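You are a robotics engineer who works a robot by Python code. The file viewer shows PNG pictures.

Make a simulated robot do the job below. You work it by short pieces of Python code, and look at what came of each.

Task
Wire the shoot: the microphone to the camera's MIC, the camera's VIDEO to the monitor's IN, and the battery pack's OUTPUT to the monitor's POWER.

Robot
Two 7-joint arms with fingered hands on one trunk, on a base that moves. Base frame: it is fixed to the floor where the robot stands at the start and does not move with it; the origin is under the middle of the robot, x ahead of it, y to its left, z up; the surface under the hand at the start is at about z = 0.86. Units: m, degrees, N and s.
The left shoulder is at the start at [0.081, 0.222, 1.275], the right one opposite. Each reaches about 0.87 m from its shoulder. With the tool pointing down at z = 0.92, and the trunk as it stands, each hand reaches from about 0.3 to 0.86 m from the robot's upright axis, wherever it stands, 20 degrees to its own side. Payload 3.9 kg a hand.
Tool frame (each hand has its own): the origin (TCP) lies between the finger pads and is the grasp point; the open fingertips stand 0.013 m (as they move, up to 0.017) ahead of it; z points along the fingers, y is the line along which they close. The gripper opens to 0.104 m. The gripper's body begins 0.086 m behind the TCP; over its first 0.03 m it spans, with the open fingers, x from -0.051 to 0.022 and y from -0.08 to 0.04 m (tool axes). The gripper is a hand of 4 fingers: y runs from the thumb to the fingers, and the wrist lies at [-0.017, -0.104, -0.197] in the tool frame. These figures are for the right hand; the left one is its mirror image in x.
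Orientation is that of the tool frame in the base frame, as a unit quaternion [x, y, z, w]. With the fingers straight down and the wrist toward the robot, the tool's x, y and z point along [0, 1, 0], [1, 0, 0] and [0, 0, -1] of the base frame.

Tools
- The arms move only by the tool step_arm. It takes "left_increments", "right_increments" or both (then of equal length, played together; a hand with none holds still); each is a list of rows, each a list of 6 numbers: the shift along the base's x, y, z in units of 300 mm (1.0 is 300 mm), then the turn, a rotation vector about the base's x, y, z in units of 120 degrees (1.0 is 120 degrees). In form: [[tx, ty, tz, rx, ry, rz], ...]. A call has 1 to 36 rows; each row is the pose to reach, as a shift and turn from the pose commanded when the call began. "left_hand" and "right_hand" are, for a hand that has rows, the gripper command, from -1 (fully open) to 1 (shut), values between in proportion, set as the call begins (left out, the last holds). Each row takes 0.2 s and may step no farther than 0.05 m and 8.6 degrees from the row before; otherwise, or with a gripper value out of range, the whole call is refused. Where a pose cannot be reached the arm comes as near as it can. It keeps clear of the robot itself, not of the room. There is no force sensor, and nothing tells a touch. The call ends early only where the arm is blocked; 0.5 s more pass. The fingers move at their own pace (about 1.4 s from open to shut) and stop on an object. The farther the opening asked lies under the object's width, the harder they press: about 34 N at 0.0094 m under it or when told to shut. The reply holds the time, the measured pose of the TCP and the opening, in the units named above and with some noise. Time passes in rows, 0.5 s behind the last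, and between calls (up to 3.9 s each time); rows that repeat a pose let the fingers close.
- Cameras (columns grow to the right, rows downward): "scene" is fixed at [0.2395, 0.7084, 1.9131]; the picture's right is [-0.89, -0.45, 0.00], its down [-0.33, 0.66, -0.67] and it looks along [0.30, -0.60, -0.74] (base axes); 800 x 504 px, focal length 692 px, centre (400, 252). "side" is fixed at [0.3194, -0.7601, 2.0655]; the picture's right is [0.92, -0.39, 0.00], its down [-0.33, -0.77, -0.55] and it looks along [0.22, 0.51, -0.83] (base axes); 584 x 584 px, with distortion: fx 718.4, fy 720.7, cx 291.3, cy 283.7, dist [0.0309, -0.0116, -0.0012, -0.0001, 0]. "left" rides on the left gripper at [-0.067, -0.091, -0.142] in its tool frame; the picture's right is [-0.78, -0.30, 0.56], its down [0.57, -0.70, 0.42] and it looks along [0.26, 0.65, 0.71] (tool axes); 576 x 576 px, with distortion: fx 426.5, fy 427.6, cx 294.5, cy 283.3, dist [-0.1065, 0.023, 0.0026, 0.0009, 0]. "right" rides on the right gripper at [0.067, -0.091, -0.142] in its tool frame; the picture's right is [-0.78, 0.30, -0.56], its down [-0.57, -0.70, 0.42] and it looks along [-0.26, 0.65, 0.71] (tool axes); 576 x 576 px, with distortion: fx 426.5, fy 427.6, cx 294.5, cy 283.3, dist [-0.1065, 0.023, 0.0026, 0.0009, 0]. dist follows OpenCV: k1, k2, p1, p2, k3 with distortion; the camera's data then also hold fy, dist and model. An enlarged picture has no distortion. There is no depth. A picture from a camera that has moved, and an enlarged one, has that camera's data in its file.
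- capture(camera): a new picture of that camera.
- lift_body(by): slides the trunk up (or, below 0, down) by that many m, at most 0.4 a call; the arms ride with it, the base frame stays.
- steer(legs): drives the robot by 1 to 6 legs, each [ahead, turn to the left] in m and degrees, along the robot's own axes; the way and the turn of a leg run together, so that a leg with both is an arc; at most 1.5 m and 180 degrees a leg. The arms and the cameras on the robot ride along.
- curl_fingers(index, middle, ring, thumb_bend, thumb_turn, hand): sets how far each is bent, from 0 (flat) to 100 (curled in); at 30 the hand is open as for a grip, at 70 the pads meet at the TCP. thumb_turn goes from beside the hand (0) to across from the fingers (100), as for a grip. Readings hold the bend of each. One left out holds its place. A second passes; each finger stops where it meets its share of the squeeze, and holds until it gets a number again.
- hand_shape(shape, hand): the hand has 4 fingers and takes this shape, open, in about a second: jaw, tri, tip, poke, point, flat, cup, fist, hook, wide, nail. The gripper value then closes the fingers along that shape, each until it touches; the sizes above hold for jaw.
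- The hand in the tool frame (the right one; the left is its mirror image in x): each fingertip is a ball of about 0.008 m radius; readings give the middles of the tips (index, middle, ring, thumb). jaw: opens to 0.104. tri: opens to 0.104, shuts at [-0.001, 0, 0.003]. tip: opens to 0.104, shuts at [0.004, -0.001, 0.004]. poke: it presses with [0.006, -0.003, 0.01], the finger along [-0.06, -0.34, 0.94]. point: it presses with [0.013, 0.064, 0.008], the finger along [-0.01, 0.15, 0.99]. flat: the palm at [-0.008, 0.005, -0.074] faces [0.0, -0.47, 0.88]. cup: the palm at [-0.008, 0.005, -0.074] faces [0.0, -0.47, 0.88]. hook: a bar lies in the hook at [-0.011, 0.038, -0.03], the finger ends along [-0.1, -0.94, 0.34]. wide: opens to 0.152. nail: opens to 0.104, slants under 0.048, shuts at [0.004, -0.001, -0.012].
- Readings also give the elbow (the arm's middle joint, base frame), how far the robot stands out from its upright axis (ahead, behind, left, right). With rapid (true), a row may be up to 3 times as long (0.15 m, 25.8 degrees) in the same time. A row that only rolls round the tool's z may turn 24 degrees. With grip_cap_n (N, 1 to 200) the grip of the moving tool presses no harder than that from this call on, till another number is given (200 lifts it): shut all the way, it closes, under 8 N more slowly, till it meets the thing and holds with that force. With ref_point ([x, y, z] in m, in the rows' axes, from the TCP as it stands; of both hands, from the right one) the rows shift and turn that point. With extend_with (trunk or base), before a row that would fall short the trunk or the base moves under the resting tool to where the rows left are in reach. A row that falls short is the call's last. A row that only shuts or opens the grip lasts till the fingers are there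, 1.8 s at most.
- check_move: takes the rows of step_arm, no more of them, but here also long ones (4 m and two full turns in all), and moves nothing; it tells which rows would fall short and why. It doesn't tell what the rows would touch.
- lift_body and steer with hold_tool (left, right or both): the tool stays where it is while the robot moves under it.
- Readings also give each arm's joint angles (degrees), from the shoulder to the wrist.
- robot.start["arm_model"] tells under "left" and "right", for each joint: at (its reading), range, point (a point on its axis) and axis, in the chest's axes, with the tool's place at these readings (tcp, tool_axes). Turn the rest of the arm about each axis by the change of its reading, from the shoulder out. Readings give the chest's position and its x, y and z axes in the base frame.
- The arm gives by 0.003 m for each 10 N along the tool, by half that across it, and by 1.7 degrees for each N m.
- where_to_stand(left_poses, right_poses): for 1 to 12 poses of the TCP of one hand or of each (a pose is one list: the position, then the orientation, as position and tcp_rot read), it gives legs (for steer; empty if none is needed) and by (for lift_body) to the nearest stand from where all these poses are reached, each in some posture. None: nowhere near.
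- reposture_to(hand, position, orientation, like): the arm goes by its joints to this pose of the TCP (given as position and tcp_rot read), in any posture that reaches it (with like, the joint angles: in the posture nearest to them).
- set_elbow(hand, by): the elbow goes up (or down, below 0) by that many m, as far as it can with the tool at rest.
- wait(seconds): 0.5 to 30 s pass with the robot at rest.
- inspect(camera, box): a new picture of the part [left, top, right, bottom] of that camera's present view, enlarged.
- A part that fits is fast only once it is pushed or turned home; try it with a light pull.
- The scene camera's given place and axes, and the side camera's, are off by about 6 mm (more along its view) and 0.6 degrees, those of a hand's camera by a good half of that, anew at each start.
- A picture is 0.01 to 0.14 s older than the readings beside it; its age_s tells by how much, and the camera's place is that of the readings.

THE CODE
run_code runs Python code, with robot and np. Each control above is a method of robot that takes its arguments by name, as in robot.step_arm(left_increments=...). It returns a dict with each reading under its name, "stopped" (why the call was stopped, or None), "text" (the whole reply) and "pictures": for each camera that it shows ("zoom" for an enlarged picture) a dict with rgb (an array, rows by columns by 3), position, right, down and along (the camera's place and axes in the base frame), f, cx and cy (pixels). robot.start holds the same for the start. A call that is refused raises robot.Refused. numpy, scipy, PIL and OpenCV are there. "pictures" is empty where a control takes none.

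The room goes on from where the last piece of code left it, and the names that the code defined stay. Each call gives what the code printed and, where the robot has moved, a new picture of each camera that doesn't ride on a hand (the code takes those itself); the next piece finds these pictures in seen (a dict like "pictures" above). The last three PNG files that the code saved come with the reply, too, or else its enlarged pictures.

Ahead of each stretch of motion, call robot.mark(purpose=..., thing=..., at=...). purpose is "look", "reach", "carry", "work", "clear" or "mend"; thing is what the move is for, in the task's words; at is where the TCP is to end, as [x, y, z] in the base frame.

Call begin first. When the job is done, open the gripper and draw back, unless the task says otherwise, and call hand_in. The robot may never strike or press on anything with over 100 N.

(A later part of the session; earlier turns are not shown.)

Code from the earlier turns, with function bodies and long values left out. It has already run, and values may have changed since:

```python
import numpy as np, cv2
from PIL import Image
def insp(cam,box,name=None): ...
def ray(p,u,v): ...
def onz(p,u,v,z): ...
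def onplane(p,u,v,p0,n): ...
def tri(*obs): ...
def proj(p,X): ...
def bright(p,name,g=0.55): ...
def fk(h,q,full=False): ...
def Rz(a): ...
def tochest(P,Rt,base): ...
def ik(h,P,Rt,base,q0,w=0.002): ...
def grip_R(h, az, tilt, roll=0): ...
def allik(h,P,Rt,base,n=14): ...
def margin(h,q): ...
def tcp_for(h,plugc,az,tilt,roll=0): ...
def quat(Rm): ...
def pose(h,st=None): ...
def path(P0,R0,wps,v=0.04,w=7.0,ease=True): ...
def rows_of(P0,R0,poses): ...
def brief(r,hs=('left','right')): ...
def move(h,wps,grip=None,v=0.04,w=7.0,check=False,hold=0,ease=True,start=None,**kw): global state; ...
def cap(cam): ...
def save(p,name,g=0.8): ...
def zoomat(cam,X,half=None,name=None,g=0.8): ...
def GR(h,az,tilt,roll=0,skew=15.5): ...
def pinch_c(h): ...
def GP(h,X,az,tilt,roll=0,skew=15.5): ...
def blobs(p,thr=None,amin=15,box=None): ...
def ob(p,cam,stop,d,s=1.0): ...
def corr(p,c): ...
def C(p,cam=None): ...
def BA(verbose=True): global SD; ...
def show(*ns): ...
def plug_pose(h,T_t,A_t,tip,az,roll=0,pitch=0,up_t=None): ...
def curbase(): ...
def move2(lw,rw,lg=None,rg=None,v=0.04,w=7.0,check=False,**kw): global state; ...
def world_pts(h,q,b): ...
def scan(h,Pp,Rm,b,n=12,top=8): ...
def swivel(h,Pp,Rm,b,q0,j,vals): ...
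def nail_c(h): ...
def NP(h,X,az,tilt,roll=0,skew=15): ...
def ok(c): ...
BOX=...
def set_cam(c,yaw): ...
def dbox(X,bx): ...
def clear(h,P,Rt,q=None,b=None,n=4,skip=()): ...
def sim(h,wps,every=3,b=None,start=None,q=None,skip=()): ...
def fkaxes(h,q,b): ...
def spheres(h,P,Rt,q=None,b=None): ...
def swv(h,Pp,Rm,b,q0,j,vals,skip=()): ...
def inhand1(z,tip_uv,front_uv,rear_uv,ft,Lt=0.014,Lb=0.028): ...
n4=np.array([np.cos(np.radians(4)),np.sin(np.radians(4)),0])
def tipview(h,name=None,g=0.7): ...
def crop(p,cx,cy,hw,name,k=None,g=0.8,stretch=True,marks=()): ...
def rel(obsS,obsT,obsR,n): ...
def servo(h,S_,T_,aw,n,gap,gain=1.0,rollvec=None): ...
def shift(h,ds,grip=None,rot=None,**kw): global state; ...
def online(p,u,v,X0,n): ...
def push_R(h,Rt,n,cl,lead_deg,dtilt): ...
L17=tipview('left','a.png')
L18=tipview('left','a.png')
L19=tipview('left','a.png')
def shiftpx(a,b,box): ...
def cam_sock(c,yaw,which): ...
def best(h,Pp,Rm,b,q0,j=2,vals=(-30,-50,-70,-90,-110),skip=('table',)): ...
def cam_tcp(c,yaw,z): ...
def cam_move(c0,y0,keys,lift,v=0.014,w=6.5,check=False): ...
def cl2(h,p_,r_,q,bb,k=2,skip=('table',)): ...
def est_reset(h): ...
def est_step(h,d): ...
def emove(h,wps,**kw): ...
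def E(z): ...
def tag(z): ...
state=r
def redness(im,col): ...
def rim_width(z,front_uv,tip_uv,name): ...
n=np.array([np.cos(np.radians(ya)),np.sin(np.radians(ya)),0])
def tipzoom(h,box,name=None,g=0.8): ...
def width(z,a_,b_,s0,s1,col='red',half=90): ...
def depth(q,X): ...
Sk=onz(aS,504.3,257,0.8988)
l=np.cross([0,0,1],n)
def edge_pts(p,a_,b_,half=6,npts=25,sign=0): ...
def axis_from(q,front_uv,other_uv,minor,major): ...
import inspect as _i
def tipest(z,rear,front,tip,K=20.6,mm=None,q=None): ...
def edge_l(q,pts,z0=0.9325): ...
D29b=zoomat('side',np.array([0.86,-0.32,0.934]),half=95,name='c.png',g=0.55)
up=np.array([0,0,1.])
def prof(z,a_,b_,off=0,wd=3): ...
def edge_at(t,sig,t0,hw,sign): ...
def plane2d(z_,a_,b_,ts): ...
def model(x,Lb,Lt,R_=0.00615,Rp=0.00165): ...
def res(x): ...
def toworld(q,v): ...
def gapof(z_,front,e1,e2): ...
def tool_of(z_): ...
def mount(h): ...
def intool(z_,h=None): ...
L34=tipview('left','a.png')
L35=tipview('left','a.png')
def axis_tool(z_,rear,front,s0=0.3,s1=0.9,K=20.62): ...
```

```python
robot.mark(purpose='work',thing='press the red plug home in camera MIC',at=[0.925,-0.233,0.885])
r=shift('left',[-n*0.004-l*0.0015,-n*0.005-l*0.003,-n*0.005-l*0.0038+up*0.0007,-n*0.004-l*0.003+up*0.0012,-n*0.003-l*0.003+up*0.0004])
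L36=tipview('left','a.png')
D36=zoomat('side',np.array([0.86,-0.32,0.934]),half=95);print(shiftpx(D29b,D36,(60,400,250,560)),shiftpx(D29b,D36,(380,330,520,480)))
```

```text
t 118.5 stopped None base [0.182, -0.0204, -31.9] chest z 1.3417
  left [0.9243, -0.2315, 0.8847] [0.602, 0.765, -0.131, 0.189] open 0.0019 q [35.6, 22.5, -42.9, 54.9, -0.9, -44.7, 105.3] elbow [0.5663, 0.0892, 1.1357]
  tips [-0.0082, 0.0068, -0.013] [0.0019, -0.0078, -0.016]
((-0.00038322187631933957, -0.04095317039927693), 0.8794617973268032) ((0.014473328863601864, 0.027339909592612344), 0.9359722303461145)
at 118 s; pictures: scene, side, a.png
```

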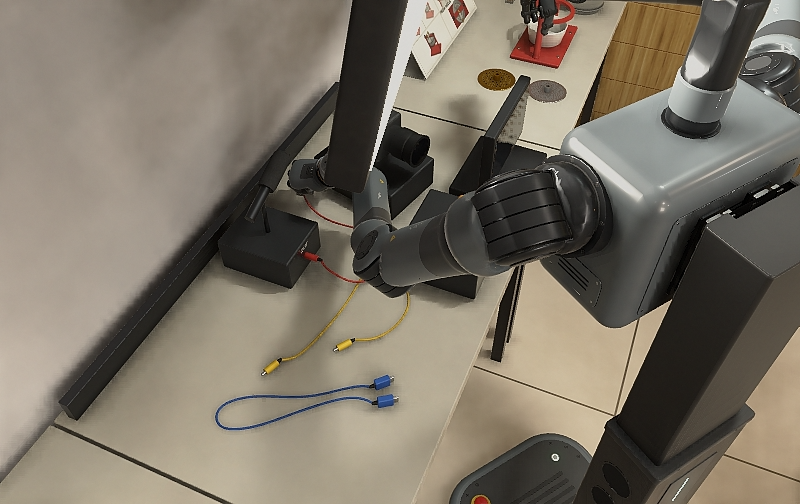

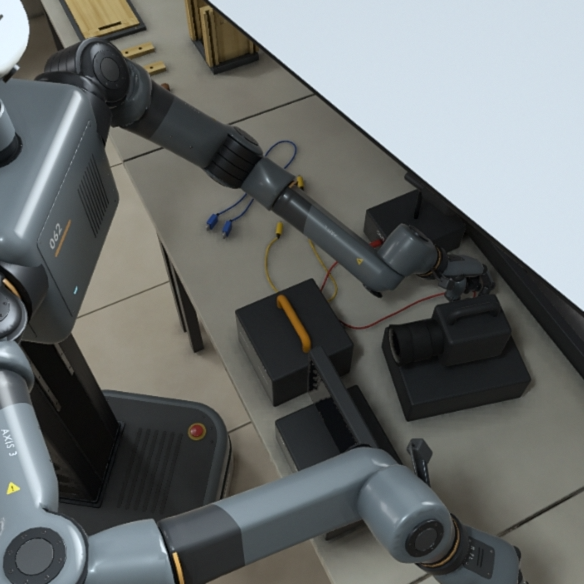

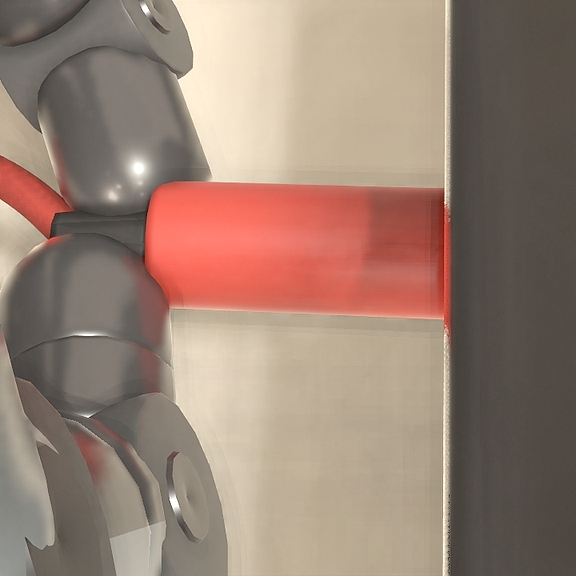

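```python
print('L36',gapof(L36,(449,253),(449,30),(450,170)))
print('L35',gapof(L35,(436.5,267),(486,30),(488,180)),'L34',gapof(L34,(448.5,261),(508,30),(513,180)))
print(C(L36)['position'],(C(L36)['position']-Sk)@n)
L36z=insp('left',[319,300,415,396]);bright(L36z,'a.png',0.7)
```

```text
L36 (np.float64(-0.09267146630030068), np.float64(0.0022157915010250677), np.float64(0.0014584629673253685))
L35 (np.float64(3.783166265889642), np.float64(0.0015790382736968597), np.float64(-0.003054127992192782)) L34 (np.float64(4.310553703868985), np.float64(0.001357862583942328), np.float64(-0.003802691119926657))
[ 0.8318 -0.2498  1.0352] 0.006253272299484187
at 118 s; pictures: a.png
```

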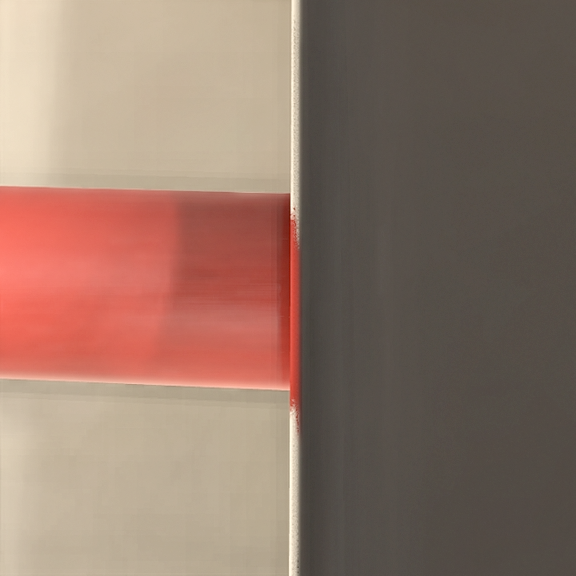

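```python
r=shift('left',[n*0.002-l*0.0007,n*0.003+up*0.0007,n*0.003])
L37=tipview('left','a.png')
robot.mark(purpose='work',thing='light pull on the red plug in camera MIC',at=[float(x) for x in pose('left')[0]-n*0.004])
r=shift('left',[-n*0.004,-n*0.008+l*0.001,-n*0.011+l*0.0015,-n*0.012+l*0.0015],grip=1,grip_cap_n=5)
L38=tipview('left','b.png');L38z=insp('left',[335,300,431,396]);bright(L38z,'c.png',0.7)
```

```text
t 119.5 stopped None base [0.1819, -0.0203, -31.9] chest z 1.3412
  left [0.9247, -0.2314, 0.8862] [0.601, 0.765, -0.131, 0.189] open 0.0019 q [35.9, 22.1, -42.9, 54.2, -1.1, -44.5, 105.4] elbow [0.5656, 0.0859, 1.1341]
  tips [-0.0082, 0.0068, -0.013] [0.0019, -0.0078, -0.016]
t 120.8 stopped None base [0.182, -0.0204, -32.0] chest z 1.3421
  left [0.9254, -0.2287, 0.8874] [0.609, 0.759, -0.132, 0.188] open 0.0007 q [35.0, 23.2, -42.5, 55.7, -0.5, -43.9, 104.2] elbow [0.566, 0.0927, 1.1318]
  tips [-0.0079, 0.0066, -0.0109] [0.001, -0.0101, -0.0135]
at 121 s; pictures: scene, side, a.png, b.png, c.png
```

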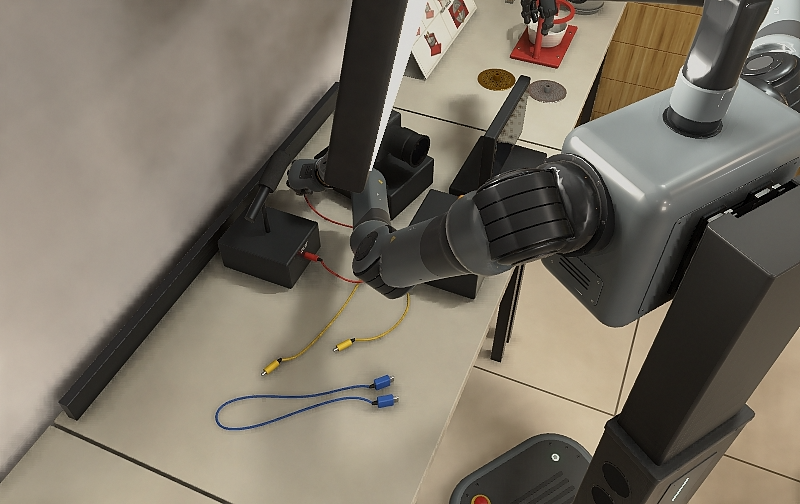

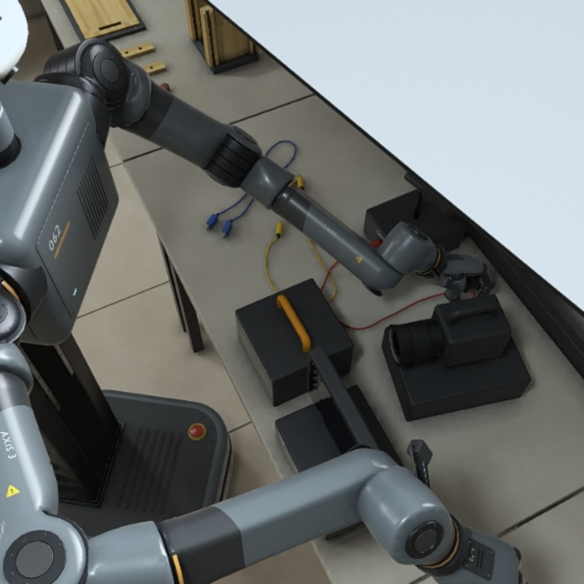

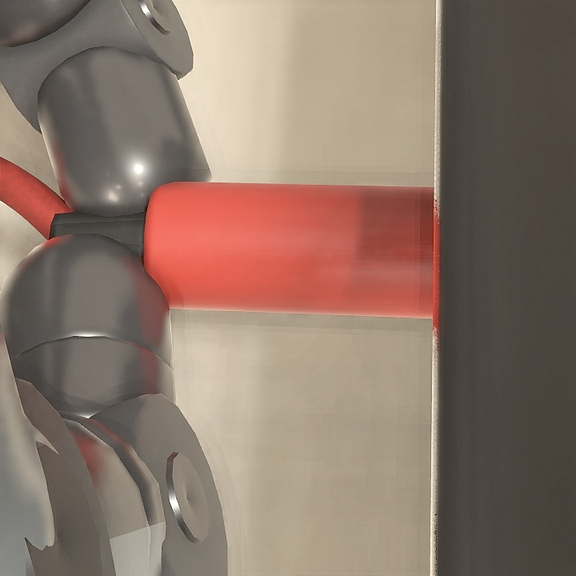

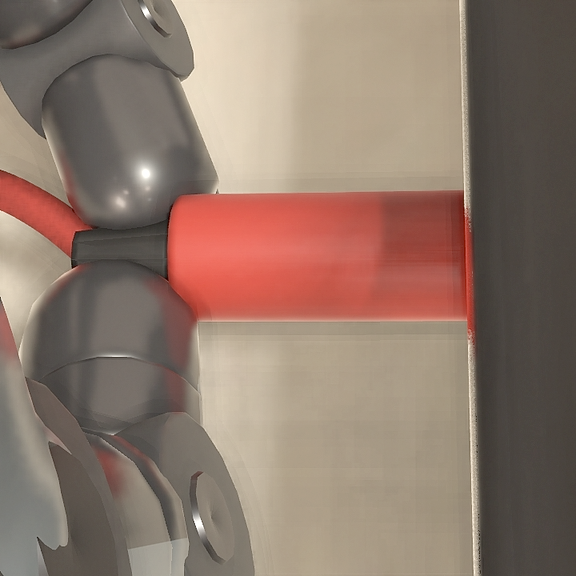

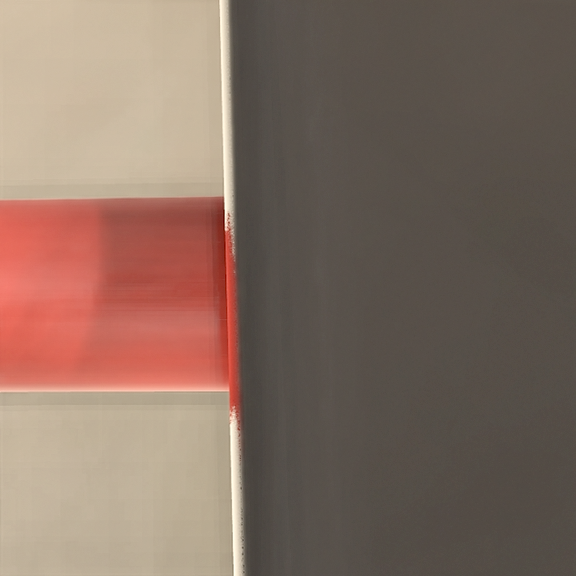

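```python
Xb=np.array([0.548,0.162,0.87])
Sb=zoomat('scene',Xb,half=40,name='a.png');Db=zoomat('side',Xb,half=30,name='b.png',g=0.7)
Sb2=zoomat('scene',np.array([0.68,0.15,0.87]),half=170,name='c.png')
```

```text
at 121 s; pictures: a.png, b.png, c.png
```

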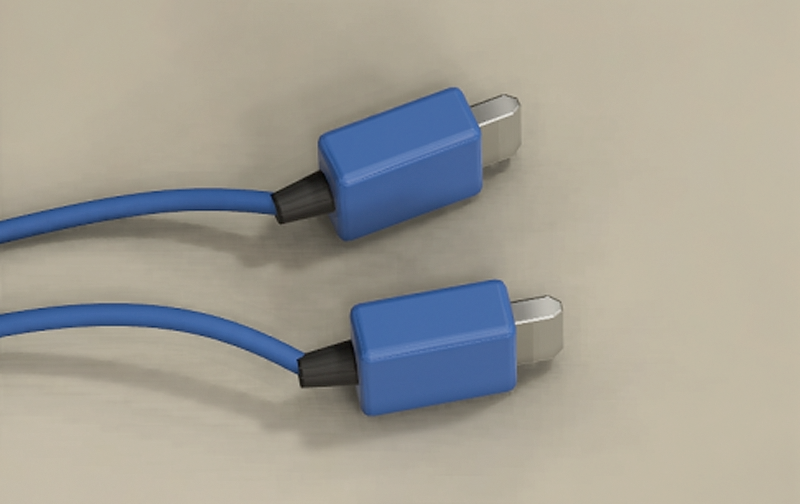

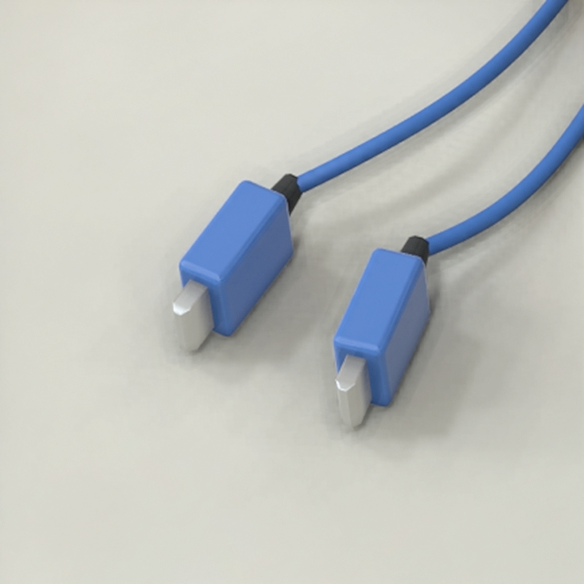

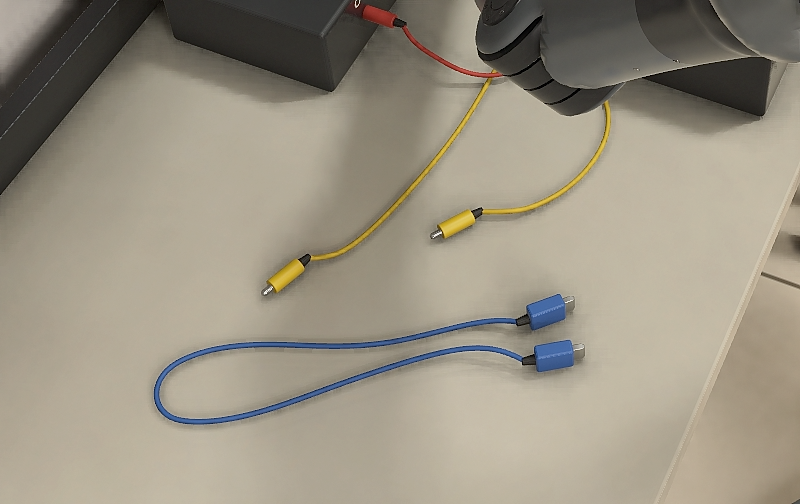

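```python
a=C(Sb);b_=C(Db)
B={}
for nm,sc,sd_,tp_,nk in[('b1',[(320,135),(459,87),(479,131),(342,182)],[(423,256),(384,353),(334,344),(374,249)],((511,102),(344,386)),((277,208),(419,248))),('b2',[(352,305),(503,279),(514,330),(364,359)],[(286,196),(221,281),(180,264),(245,180)],((553,305),(181,309)),((301,371),(291,183)))]:
    X=np.array([tri((a,*u),(b_,*v))[0] for u,v in zip(sc,sd_)]);ctr=X.mean(0);ax=(X[1]+X[2]-X[0]-X[3])/2
    print(nm,'top centre',ctr,'len',np.linalg.norm(ax),'az',np.degrees(np.arctan2(ax[1],ax[0])),'thick',np.linalg.norm((X[0]+X[1]-X[2]-X[3])/2),'tip',tri((a,*tp_[0]),(b_,*tp_[1])),'neck',tri((a,*nk[0]),(b_,*nk[1])))
    B[nm]=(ctr,np.degrees(np.arctan2(ax[1],ax[0])))
q=C(Sb2);pts=[(516,322),(480,322),(430,336),(380,344),(330,346),(260,345),(215,349),(180,362),(160,382),(157,400),(170,416),(200,422),(240,416),(290,402),(350,381),(410,361),(460,350),(495,349),(522,361)]
X=np.array([onz(q,*u,0.864) for u in pts]);print('blue length',np.linalg.norm(np.diff(X,axis=0),axis=1).sum());print(np.round(X[:,:2],3).tolist())
print('y2',onz(q,431,237,0.8665),onz(q,473,215,0.8665),'y1',onz(q,263,293,0.8665),onz(q,302,263,0.8665))
print({k:(np.round(v[0],3).tolist(),v[1:]) for k,v in BOX.items()})
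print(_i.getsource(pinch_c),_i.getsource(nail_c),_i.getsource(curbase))
```

```text
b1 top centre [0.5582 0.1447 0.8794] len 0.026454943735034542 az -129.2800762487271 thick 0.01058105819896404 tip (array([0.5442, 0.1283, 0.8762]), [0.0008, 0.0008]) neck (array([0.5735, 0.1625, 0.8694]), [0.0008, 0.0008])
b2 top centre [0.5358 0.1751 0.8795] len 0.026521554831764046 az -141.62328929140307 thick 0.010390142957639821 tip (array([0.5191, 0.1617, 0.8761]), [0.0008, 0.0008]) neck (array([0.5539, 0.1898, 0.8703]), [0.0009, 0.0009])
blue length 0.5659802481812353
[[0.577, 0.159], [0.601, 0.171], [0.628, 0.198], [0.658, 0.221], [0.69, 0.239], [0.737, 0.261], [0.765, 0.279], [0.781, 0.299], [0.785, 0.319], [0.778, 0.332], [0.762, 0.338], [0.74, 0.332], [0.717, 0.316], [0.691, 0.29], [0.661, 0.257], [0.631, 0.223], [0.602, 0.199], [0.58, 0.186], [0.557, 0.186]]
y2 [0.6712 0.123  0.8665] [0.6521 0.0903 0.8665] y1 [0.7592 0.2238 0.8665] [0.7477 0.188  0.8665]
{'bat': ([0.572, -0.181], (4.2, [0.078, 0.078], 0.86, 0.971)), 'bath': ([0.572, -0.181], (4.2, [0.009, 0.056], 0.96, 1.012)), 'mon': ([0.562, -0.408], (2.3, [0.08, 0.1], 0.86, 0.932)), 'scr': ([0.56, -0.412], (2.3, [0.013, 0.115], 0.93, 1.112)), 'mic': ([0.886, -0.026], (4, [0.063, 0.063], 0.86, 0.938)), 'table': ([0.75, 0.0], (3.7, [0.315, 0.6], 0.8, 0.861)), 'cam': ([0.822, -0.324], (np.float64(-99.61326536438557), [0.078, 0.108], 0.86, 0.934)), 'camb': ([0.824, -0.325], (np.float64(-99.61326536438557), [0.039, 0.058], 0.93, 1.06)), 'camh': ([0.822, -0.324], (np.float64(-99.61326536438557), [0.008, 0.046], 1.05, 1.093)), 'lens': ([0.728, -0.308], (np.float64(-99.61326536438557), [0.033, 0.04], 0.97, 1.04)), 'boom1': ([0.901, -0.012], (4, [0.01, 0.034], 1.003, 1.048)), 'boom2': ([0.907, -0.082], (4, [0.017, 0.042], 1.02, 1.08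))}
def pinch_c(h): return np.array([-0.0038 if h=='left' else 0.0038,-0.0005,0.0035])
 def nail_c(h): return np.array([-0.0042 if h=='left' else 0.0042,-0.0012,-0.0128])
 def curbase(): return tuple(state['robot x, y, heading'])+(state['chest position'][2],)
at 121 s; pictures: none, as the robot has not moved
```

```python
def uv(az): return np.array([np.cos(np.radians(az)),np.sin(np.radians(az)),0])
P,Rt=pose('left');uz=-Rt[:,2]
w1=[(P+uz*0.012-n*0.002,Rt),(P+up*0.028-l*0.03-n*0.008,Rt),GP('left',[0.85,-0.19,0.945],-102,25,4,13),GP('left',[0.79,-0.16,0.965],-106,25,0,12.5)]
q1=sim('left',w1,1,skip=('table',))
az1=B['b1'][1];a1=uv(az1);l1=np.cross(up,a1);Xp=B['b1'][0]-a1*0.0045;Xp[2]=0.8775
w2=[GP('left',[0.70,-0.02,1.0],-115,25,0,12.5),GP('left',Xp+l1*0.008+up*0.06+[0.02,-0.02,0],az1,25,0,12.5),GP('left',Xp+l1*0.008,az1,25,0,12.5)]
q2=sim('left',w2,2,start=w1[-1],q=q1,skip=('table',))
SV=np.array([0.790,-0.236,0.8985])
w3=[GP('left',[0.62,0.07,0.97],-120,25,0,12.5),GP('left',[0.75,-0.12,0.97],-104,25,0,12.5),GP('left',SV-n*0.04,-100.5,25,0,12.5),GP('left',SV-n*0.017,-100.5,25,0,12.5)]
q3=sim('left',w3,2,start=w2[-1],q=q2,skip=('table',))
c=move('left',w1+w2,check=True)
```

```text
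0 [ 33  26 -41  62   1 -47 103] 0.0 elb [0.57 0.11 1.13] [(0.023, 'flange', 'boom2'), (0.023, 'palm', 'boom2'), (0.029, 'hcam', 'camb')]
1 [ 28  29 -40  74   1 -53 102] 0.0 elb [0.56 0.14 1.13] [(0.01, 'palm', 'boom2'), (0.028, 'ringk', 'boom2'), (0.035, 'hcam', 'camb')]
2 [ 25  35 -40  84   7 -53  96] 0.0 elb [0.56 0.17 1.13] [(0.006, 'palm', 'boom2'), (0.011, 'ringk', 'boom2'), (0.029, 'knuck', 'boom2')]
3 [ 22  41 -39  92  14 -53  90] 0.0 elb [0.56 0.2  1.14] [(0.002, 'ringk', 'boom2'), (0.016, 'palm', 'boom2'), (0.018, 'knuck', 'boom2')]
4 [ 19  45 -38 100  18 -56  88] 0.0 elb [0.55 0.23 1.15] [(0.019, 'ringk', 'boom2'), (0.024, 'knuck', 'boom2'), (0.037, 'palm', 'boom2')]
5 [ 16  48 -37 106  20 -58  87] 0.0 elb [0.55 0.25 1.15] [(0.036, 'ringpip', 'mic'), (0.037, 'ringk', 'boom2'), (0.039, 'knuck', 'boom2')]
6 [ 14  49 -37 109  20 -58  87] 0.0 elb [0.54 0.26 1.15] [(0.037, 'ringpip', 'mic'), (0.046, 'ringk', 'boom2'), (0.048, 'knuck', 'boom2')]
0 [ 12  52 -35 113  22 -58  87] 0.0 elb [0.54 0.27 1.16] [(0.042, 'ringpip', 'mic'), (0.053, 'ringk', 'boom2'), (0.056, 'knuck', 'boom2')]
2 [ -2  64 -27 126  26 -53  84] 0.0 elb [0.51 0.34 1.2 ] [(0.073, 'ringpip', 'mic'), (0.087, 'idxpip', 'mic'), (0.087, 'knuck', 'boom2')]
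4 [-24  73 -13 134  29 -44  81] 0.0 elb [0.46 0.39 1.25] [(0.1, 'ringpip', 'mic'), (0.113, 'idxpip', 'mic'), (0.121, 'thumb', 'bat')]
6 [-48  75   3 138  32 -31  71] 0.0 elb [0.41 0.42 1.3 ] [(0.132, 'ringpip', 'mic'), (0.135, 'idxpip', 'mic'), (0.141, 'idxpip', 'bat')]
8 [-64  69  10 139  43 -22  49] 0.0001 elb [0.35 0.43 1.32] [(0.169, 'idxpip', 'mic'), (0.172, 'idxpip', 'bat'), (0.179, 'ringpip', 'mic')]
10 [-64  55   9 135  63 -27  14] 0.0 elb [0.29 0.42 1.29] [(0.207, 'idxpip', 'mic'), (0.208, 'idxpip', 'bat'), (0.216, 'knuck', 'mic')]
12 [-61  54   3 129  63 -23   9] 0.0 elb [0.29 0.41 1.27] [(0.219, 'idxpip', 'bat'), (0.219, 'idxpip', 'mic'), (0.223, 'knuck', 'mic')]
0 [-62  52   5 132  59 -26  13] 0.0 elb [0.29 0.41 1.27] [(0.21, 'idxpip', 'mic'), (0.211, 'idxpip', 'bat'), (0.217, 'knuck', 'mic')]
2 [-58  47   9 141  47 -38  30] 0.0 elb [0.28 0.4  1.25] [(0.175, 'idxpip', 'bat'), (0.178, 'idxpip', 'mic'), (0.19, 'ringpip', 'mic')]
4 [-41  42   0 139  31 -51  47] 0.0 elb [0.31 0.37 1.17] [(0.128, 'idxpip', 'bat'), (0.133, 'idxpip', 'mic'), (0.134, 'ringpip', 'mic')]
6 [-23  36 -10 132  20 -61  57] 0.0 elb [0.37 0.32 1.12] [(0.091, 'thumb', 'bat'), (0.092, 'ringpip', 'mic'), (0.098, 'idxpip', 'mic')]
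8 [ -8  30 -17 121  12 -67  65] 0.0 elb [0.42 0.25 1.09] [(0.062, 'ringpip', 'mic'), (0.067, 'thumb', 'bat'), (0.07, 'idxpip', 'mic')]
10 [  3  24 -21 105   6 -64  69] 0.0 elb [0.46 0.2  1.08] [(0.016, 'ringpip', 'mic'), (0.048, 'ringk', 'mic'), (0.053, 'idxpip', 'mic')]
12 [ 11  18 -24  90   1 -58  74] 0.0 elb [0.47 0.15 1.07] [(0.031, 'ringk', 'mic'), (0.034, 'fore0.85', 'bath'), (0.038, 'thumb', 'cam')]
13 [ 12  17 -25  89   0 -59  75] 0.0 elb [0.47 0.14 1.07] [(0.025, 'thumb', 'cam'), (0.026, 'idxpip', 'cam'), (0.028, 'fore0.85', 'bath')]
17 rows: every row is in reach
left fingertips at the last pose, as now bent (base frame): [[0.576, 0.141, 0.891], [0.587, 0.176, 0.927], [0.595, 0.195, 0.925], [0.565, 0.157, 0.891]]
at 121 s; pictures: scene, side
```

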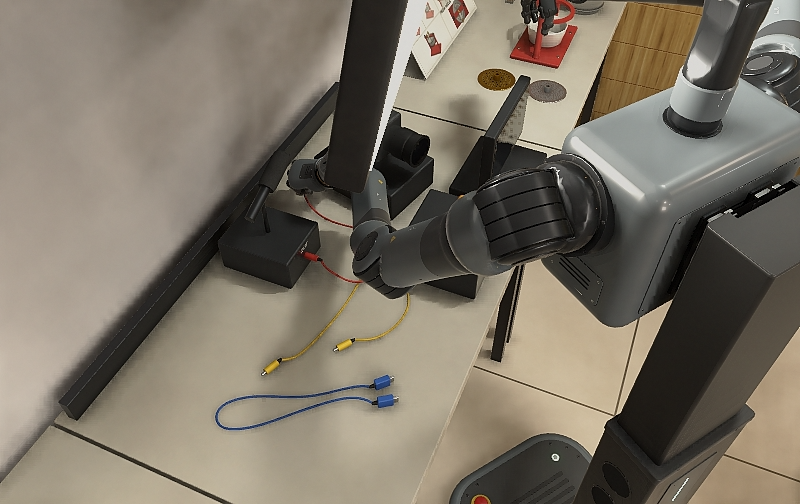

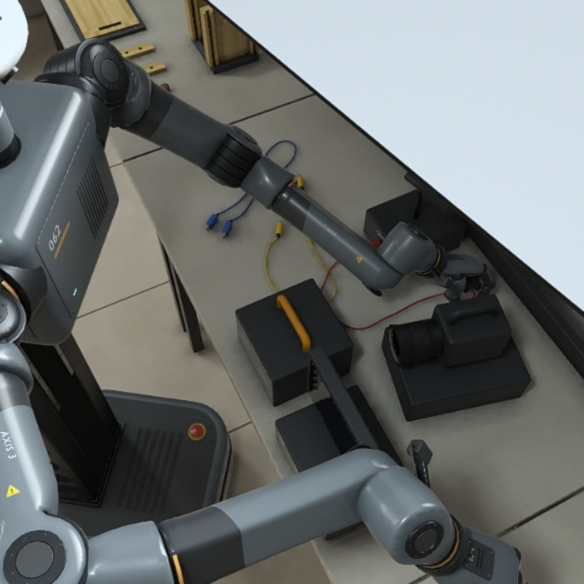

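```python
print([j['range'] for j in robot.start['arm_model']['left']['joints']] if 'joints' in robot.start['arm_model']['left'] else robot.start['arm_model']['left'].keys())
w1=[(P+up*0.009,Rt),GP('left',[0.908,-0.229,0.912],-101,22,9,20),GP('left',[0.84,-0.208,0.925],-103,22,4,15),GP('left',[0.775,-0.16,0.96],-106,25,0,12.5)]
q1=sim('left',w1,1,skip=('table',))
ps=path(P,Rt,w1,0.03);ft=np.array(state['left_fingertips'])
for p_,r_ in ps: print(np.round((p_+r_@np.array([-0.008,0.02,-0.012])-Sk)@np.c_[n,l,up]*1e3),np.round((p_+r_@np.array([0,-0.021,-0.012])-Sk)@np.c_[n,l,up]*1e3))
```

```text
dict_keys(['at', 'range', 'point', 'axis', 'slides', 'tcp', 'tool_axes'])
0 [ 34  26 -42  60   2 -46 101] 0.0 elb [0.57 0.1  1.14] [(0.022, 'hcam', 'camb'), (0.024, 'thumb', 'cam'), (0.026, 'flange', 'boom2')]
1 [ 31  30 -42  72   7 -51  94] 0.0 elb [0.57 0.13 1.14] [(0.012, 'palm', 'boom2'), (0.03, 'hcam', 'camb'), (0.032, 'ringk', 'boom2')]
2 [ 27  34 -42  82   9 -54  92] 0.0 elb [0.56 0.16 1.13] [(0.017, 'palm', 'boom2'), (0.023, 'ringk', 'boom2'), (0.041, 'hcam', 'camb')]
3 [ 22  38 -41  92  11 -57  90] 0.0 elb [0.55 0.19 1.13] [(0.027, 'ringk', 'boom2'), (0.038, 'palm', 'boom2'), (0.042, 'knuck', 'boom2')]
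4 [ 17  43 -40 101  14 -58  89] 0.0 elb [0.54 0.22 1.14] [(0.037, 'ringpip', 'mic'), (0.043, 'ringk', 'boom2'), (0.048, 'knuck', 'boom2')]
5 [ 14  46 -38 108  17 -59  88] 0.0 elb [0.54 0.25 1.14] [(0.033, 'ringpip', 'mic'), (0.055, 'ringk', 'boom2'), (0.058, 'knuck', 'boom2')]
6 [ 12  48 -37 111  18 -59  88] 0.0 elb [0.53 0.26 1.15] [(0.036, 'ringpip', 'mic'), (0.061, 'ringk', 'boom2'), (0.063, 'knuck', 'boom2')]
[-37.  19.  17.] [-28. -22.  13.]
[-37.  -5.  32.] [-32. -46.  28.]
[-38. -34.  36.] [-35. -75.  34.]
[-42. -62.  41.] [ -41. -104.   39.]
[-50. -89.  49.] [ -50. -131.   48.]
[ -61. -114.   61.] [ -63. -155.   60.]
[ -71. -130.   70.] [ -74. -172.   70.]
[ -76. -138.   75.] [ -80. -179.   76.]
at 121 s; pictures: none, as the robot has not moved
```

```python
w1[1]=GP('left',[0.905,-0.229,0.910],-101,21.5,9,20)
c=move('left',w1,check=True,v=0.028);assert ok(c)
robot.mark(purpose='clear',thing='red plug in camera MIC',at=[float(x) for x in w1[-1][0]])
r=move('left',w1,v=0.028,grip=0.55,grip_cap_n=20)
L40=cap('left');L40['cam']='left';L40['pose']=pose('left')
L40m=zoomat('left',Sk-n*0.01,name='a.png',g=0.7);L40v=zoomat('left',SV,name='b.png',g=0.6);save(L40,'c.png')
```

```text
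9 rows: every row is in reach
left fingertips at the last pose, as now bent (base frame): [[0.783, -0.159, 0.974], [0.78, -0.121, 1.009], [0.78, -0.101, 1.008], [0.767, -0.148, 0.973]]
t 123.7 stopped None base [0.1819, -0.0204, -31.9] chest z 1.3417
  left [0.7747, -0.1554, 0.9607] [0.71, 0.67, -0.184, 0.112] open 0.0245 q [12.7, 47.9, -37.8, 110.6, 17.0, -59.0, 88.8] elbow [0.5366, 0.259, 1.1458]
at 124 s; pictures: scene, side, a.png, b.png, c.png
```

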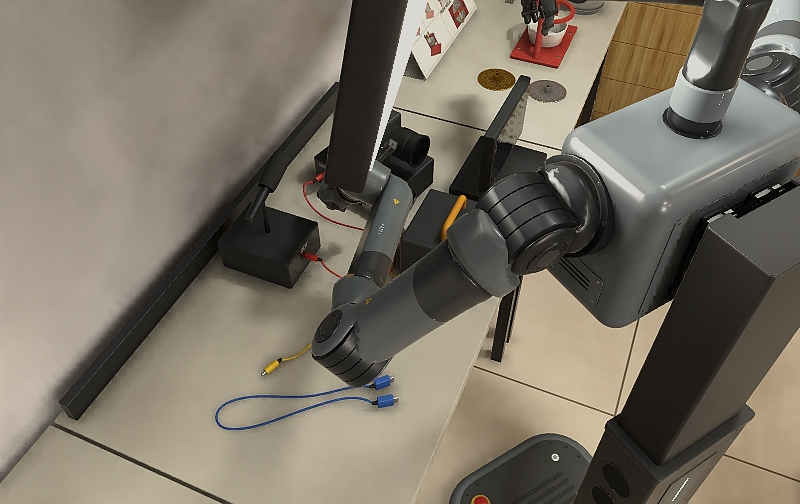

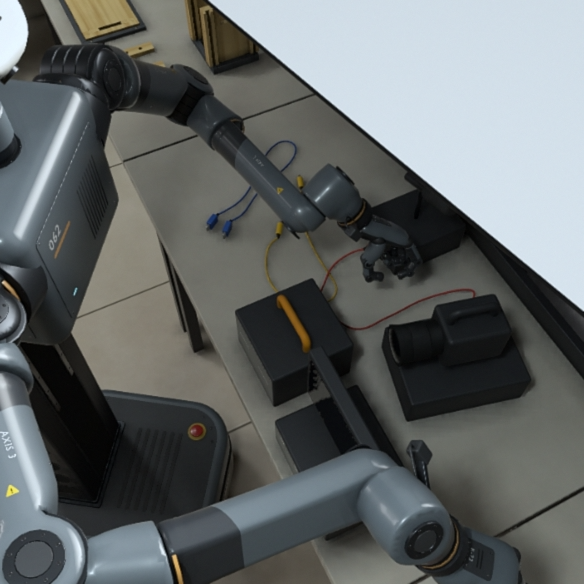

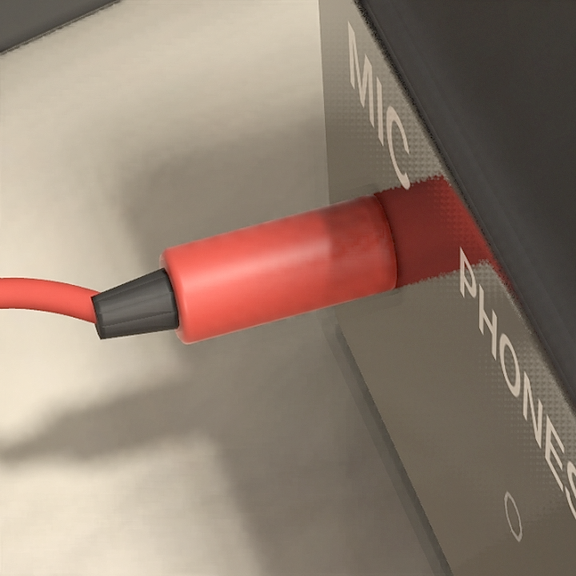

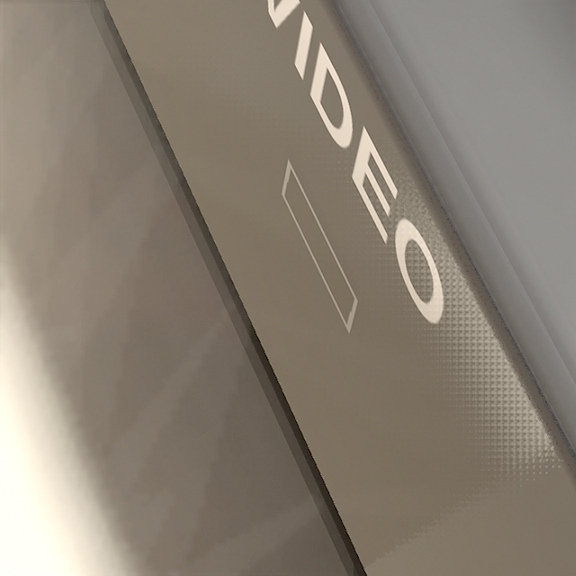

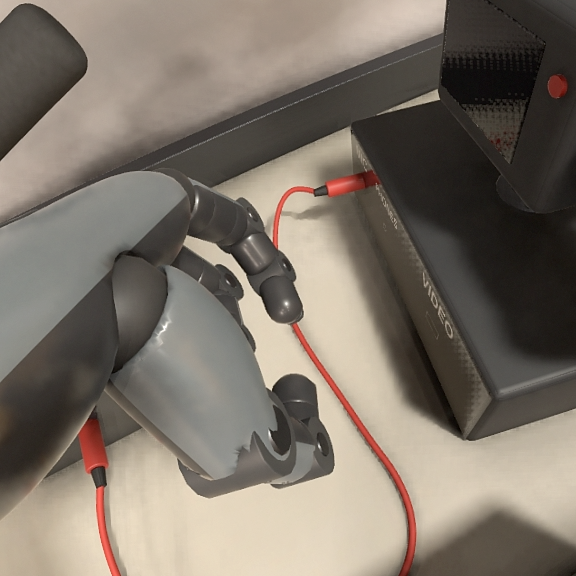

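```python
q=C(L40v);qm=C(L40m)
print('MIC plug front/rear on axis',online(qm,385,241,Sk,n),online(qm,176,295,Sk,n))
o,d=ray(qm,385,241);print('MIC on z',onz(qm,385,241,0.8988)-Sk,'phones',onz(qm,513.5,517,0.8988))
cs=[(289,160),(357,300),(349,332),(282,193)];cen=np.mean(cs,0);X=onz(q,*cen,0.8988);print('VIDEO',X,(X-Sk)@np.c_[n,l])
Y=np.array([onplane(q,*u,X,n) for u in cs]);print(np.round((Y-X)@np.c_[l,up]*1e3,2))
Xm_=onz(qm,385,241,0.8988);print('az from MIC-VIDEO',np.degrees(np.arctan2(*(Xm_-X)[1::-1]))-90,np.linalg.norm(Xm_-X))
S40=zoomat('scene',Sk-n*0.0-l*0.05,half=50,name='b.png',g=0.6)
Lb_=insp('left',[480,10,576,106]);Lb_['cam']='left';bright(Lb_,'a.png',0.6)
print('button',onplane(C(L40),558,86,Sk+n*0.0385,n))
```

```text
MIC plug front/rear on axis (np.float64(0.003140822202425365), array([ 0.9183, -0.2626,  0.8994])) (np.float64(-0.02457274213644585), array([ 0.9236, -0.2355,  0.8997]))
MIC on z [ 0.0006 -0.0035  0.    ] phones [ 0.8693 -0.2531  0.8988]
VIDEO [ 0.7903 -0.2385  0.8988] [ 0.0027 -0.1297]
[[ 8.27  3.4 ]
 [-8.04  3.23]
 [-8.03 -3.41]
 [ 8.45 -3.36]]
az from MIC-VIDEO -100.78465599093798 0.13090366277494744
button [ 0.7907 -0.275   1.0343]
at 124 s; pictures: b.png, a.png
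```

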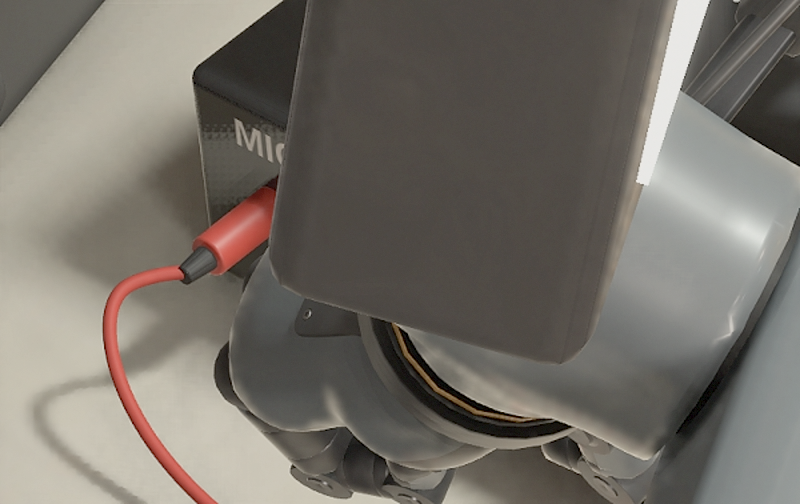

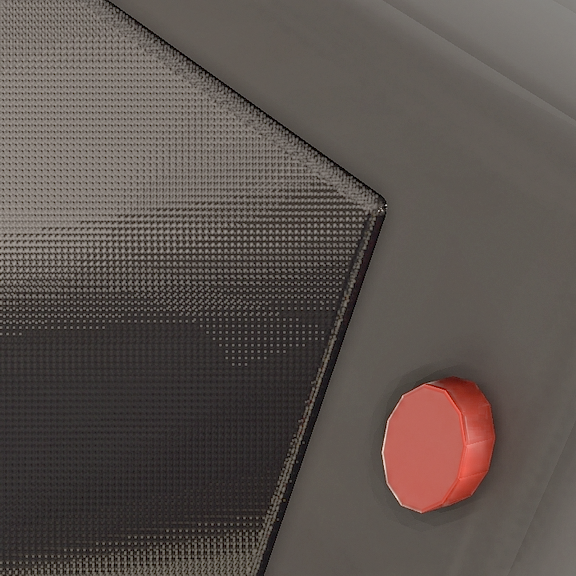

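```python
SV=Sk-l*0.1305;SV[2]=0.8988
hov=GP('left',Xp+l1*0.008+up*0.035,az1,25,0,11)
w2=[GP('left',[0.70,-0.03,0.985],-115,25,0,12),GP('left',Xp+l1*0.008+up*0.075+[0.025,-0.03,0],az1+3,25,0,11),hov]
c=move('left',w2,check=True);assert ok(c)
robot.mark(purpose='reach',thing='video cable plug',at=[float(x) for x in hov[0]])
r=robot.hand_shape(shape='tip',hand='left');state=r
r=move('left',w2,grip=0.38,grip_cap_n=8);print(r['left_fingertips'],hov[0])
L41=cap('left');L41['cam']='left';L41['pose']=pose('left');save(L41,'a.png')
L41b=zoomat('left',B['b1'][0]-up*0.01,half=60,name='b.png');D41=zoomat('side',B['b1'][0],name='c.png')
```

```text
11 rows: every row is in reach
left fingertips at the last pose, as now bent (base frame): [[0.587, 0.135, 0.927], [0.585, 0.173, 0.952], [0.592, 0.193, 0.951], [0.556, 0.162, 0.928]]
t 127.6 stopped None base [0.1819, -0.0204, -31.9] chest z 1.3412
  left [0.5711, 0.1468, 0.9141] [0.837, 0.504, -0.203, 0.073] open 0.0323 q [-67.0, 58.8, 9.2, 134.5, 66.2, -22.2, 10.6] elbow [0.2994, 0.425, 1.3028]
[[-0.0094, 0.023, 0.004], [0.0113, -0.0045, -0.0465], [0.0306, -0.0067, -0.0543], [0.0005, -0.0251, 0.0029]] [0.5702 0.1471 0.9141]
at 128 s; pictures: scene, side, a.png, b.png, c.png
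```

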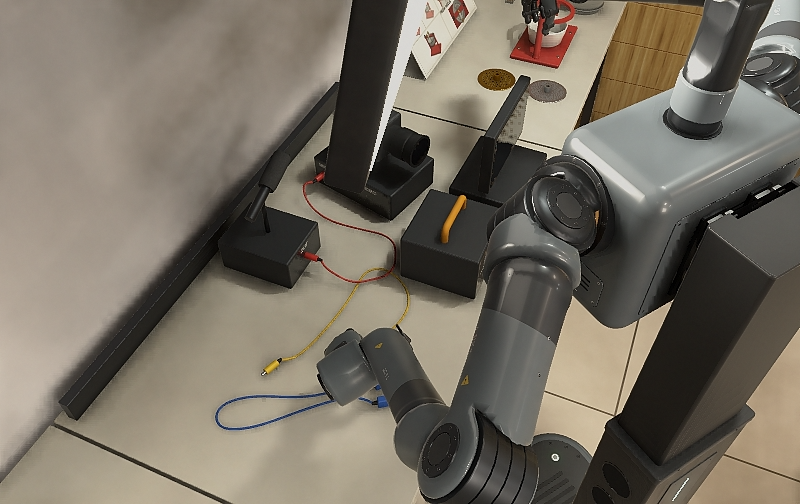

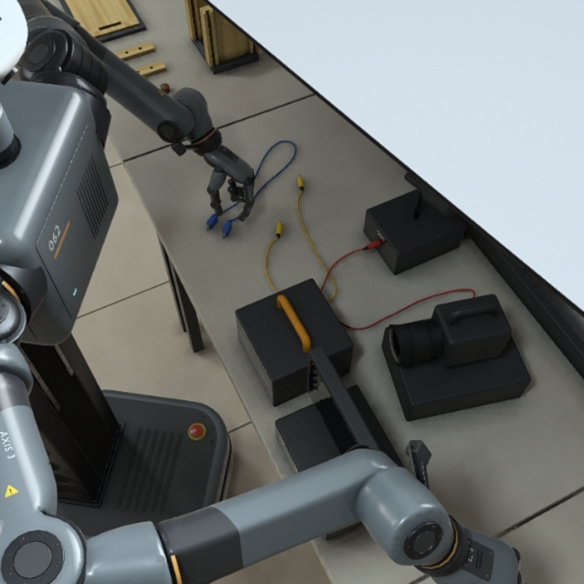

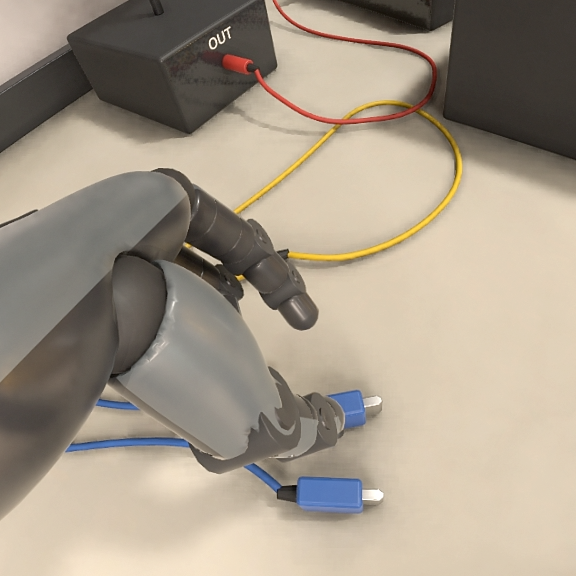

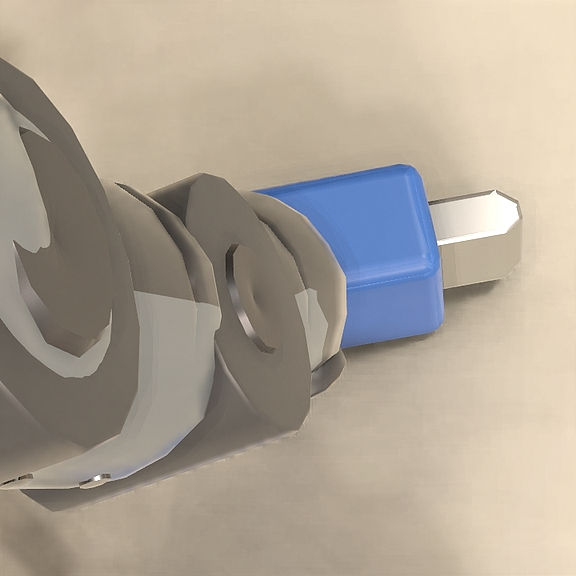

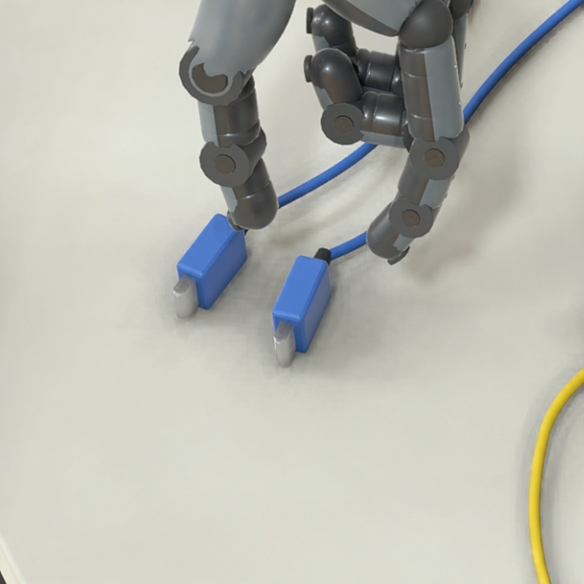

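```python
q=C(L41b);P,Rt=pose('left');ft=np.array(state['left_fingertips']);F1=np.c_[a1,l1,up];c1=B['b1'][0]
print('front top corners rel',[(np.round((onz(q,*u,0.8794)-c1)@F1*1e3,1)) for u in[(416,163),(440,267)]],'tri',(tri((q,520,210),(C(D41),281,334))[0]-c1)@F1*1e3)
for i in(0,3):
    X=P+Rt@ft[i];print(i,np.round((X-c1)@F1*1e3,1),proj(C(D41),X))
print('b2 rel',(B['b2'][0]-c1)@F1*1e3)
S41=zoomat('scene',SV,half=45,name='a.png',g=0.55);print(proj(C(S41),SV))
```

```text
front top corners rel [array([14.4,  4.6, -0. ]), array([14.2, -6.1, -0. ])] tri [22.3712 -1.0972 -0.0354]
0 [-3.9 33.1 33. ] [390.0648 239.6977]
3 [ -4.6 -16.1  33.9] [254.2569 205.3844]
b2 rel [ -9.3691 -36.5482   0.074 ]
[404.2254 278.9985]
at 128 s; pictures: a.png
```

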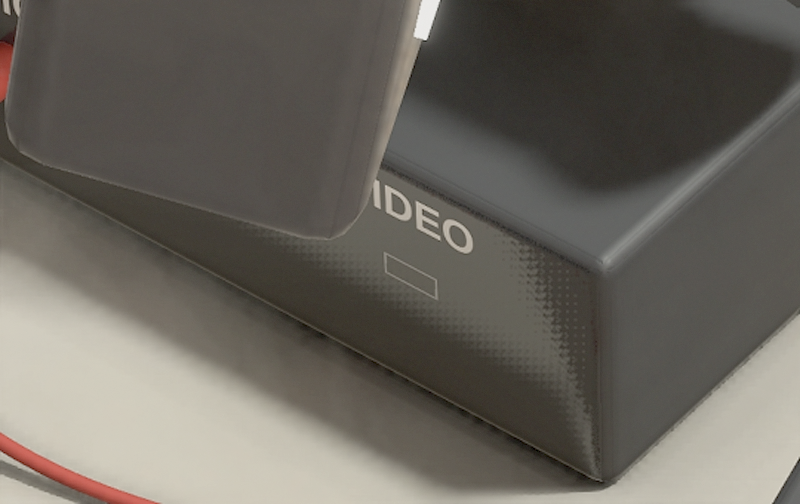

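```python
ds=[F1@np.array(d)*1e-3 for d in[(0,-1,-12),(0,-1,-27),(0,-0.5,-35),(0,3,-35.5),(0,8,-34),(0,12.5,-33),(0,15,-33)]]
robot.mark(purpose='work',thing='tip the video cable plug flat',at=[float(x) for x in P+ds[-1]])
r=shift('left',ds)
L42=tipview('left','a.png');D42=zoomat('side',B['b1'][0]+l1*0.01,name='b.png')
```

```text
t 129.3 stopped None base [0.1819, -0.0204, -31.9] chest z 1.3412
  left [0.5834, 0.1388, 0.8808] [0.837, 0.503, -0.203, 0.073] open 0.0323 q [-58.1, 56.7, 1.7, 128.5, 62.2, -23.0, 11.5] elbow [0.3105, 0.4178, 1.2674]
  tips [-0.0094, 0.023, 0.004] [0.0005, -0.0251, 0.0029]
at 129 s; pictures: scene, side, a.png, b.png
```

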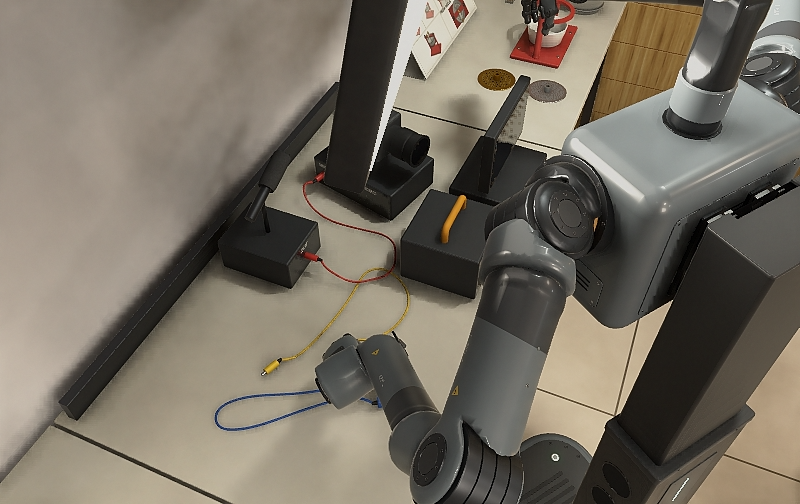

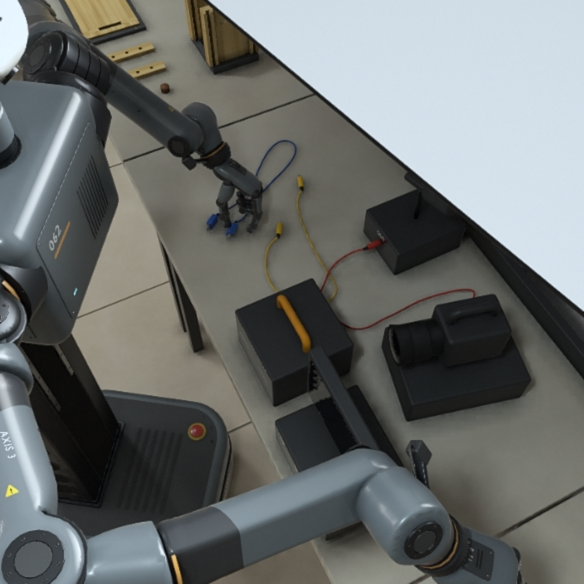

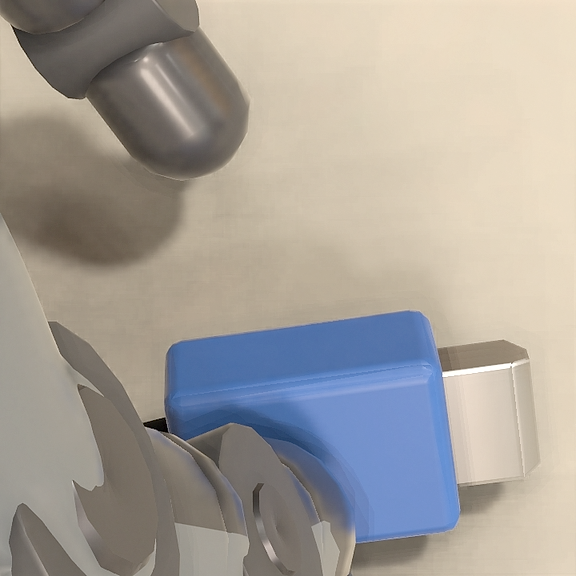

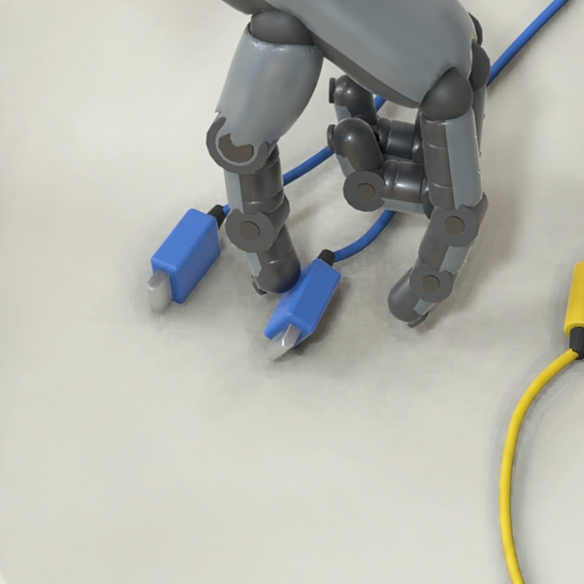

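```python
crop(D42,300,305,70,'a.png')
L42b=insp('left',[280,340,410,470]);L42b['cam']='left';bright(L42b,'b.png',0.8)
```

```text
a.png origin 230 235 scale 5
at 129 s; pictures: a.png, b.png
```

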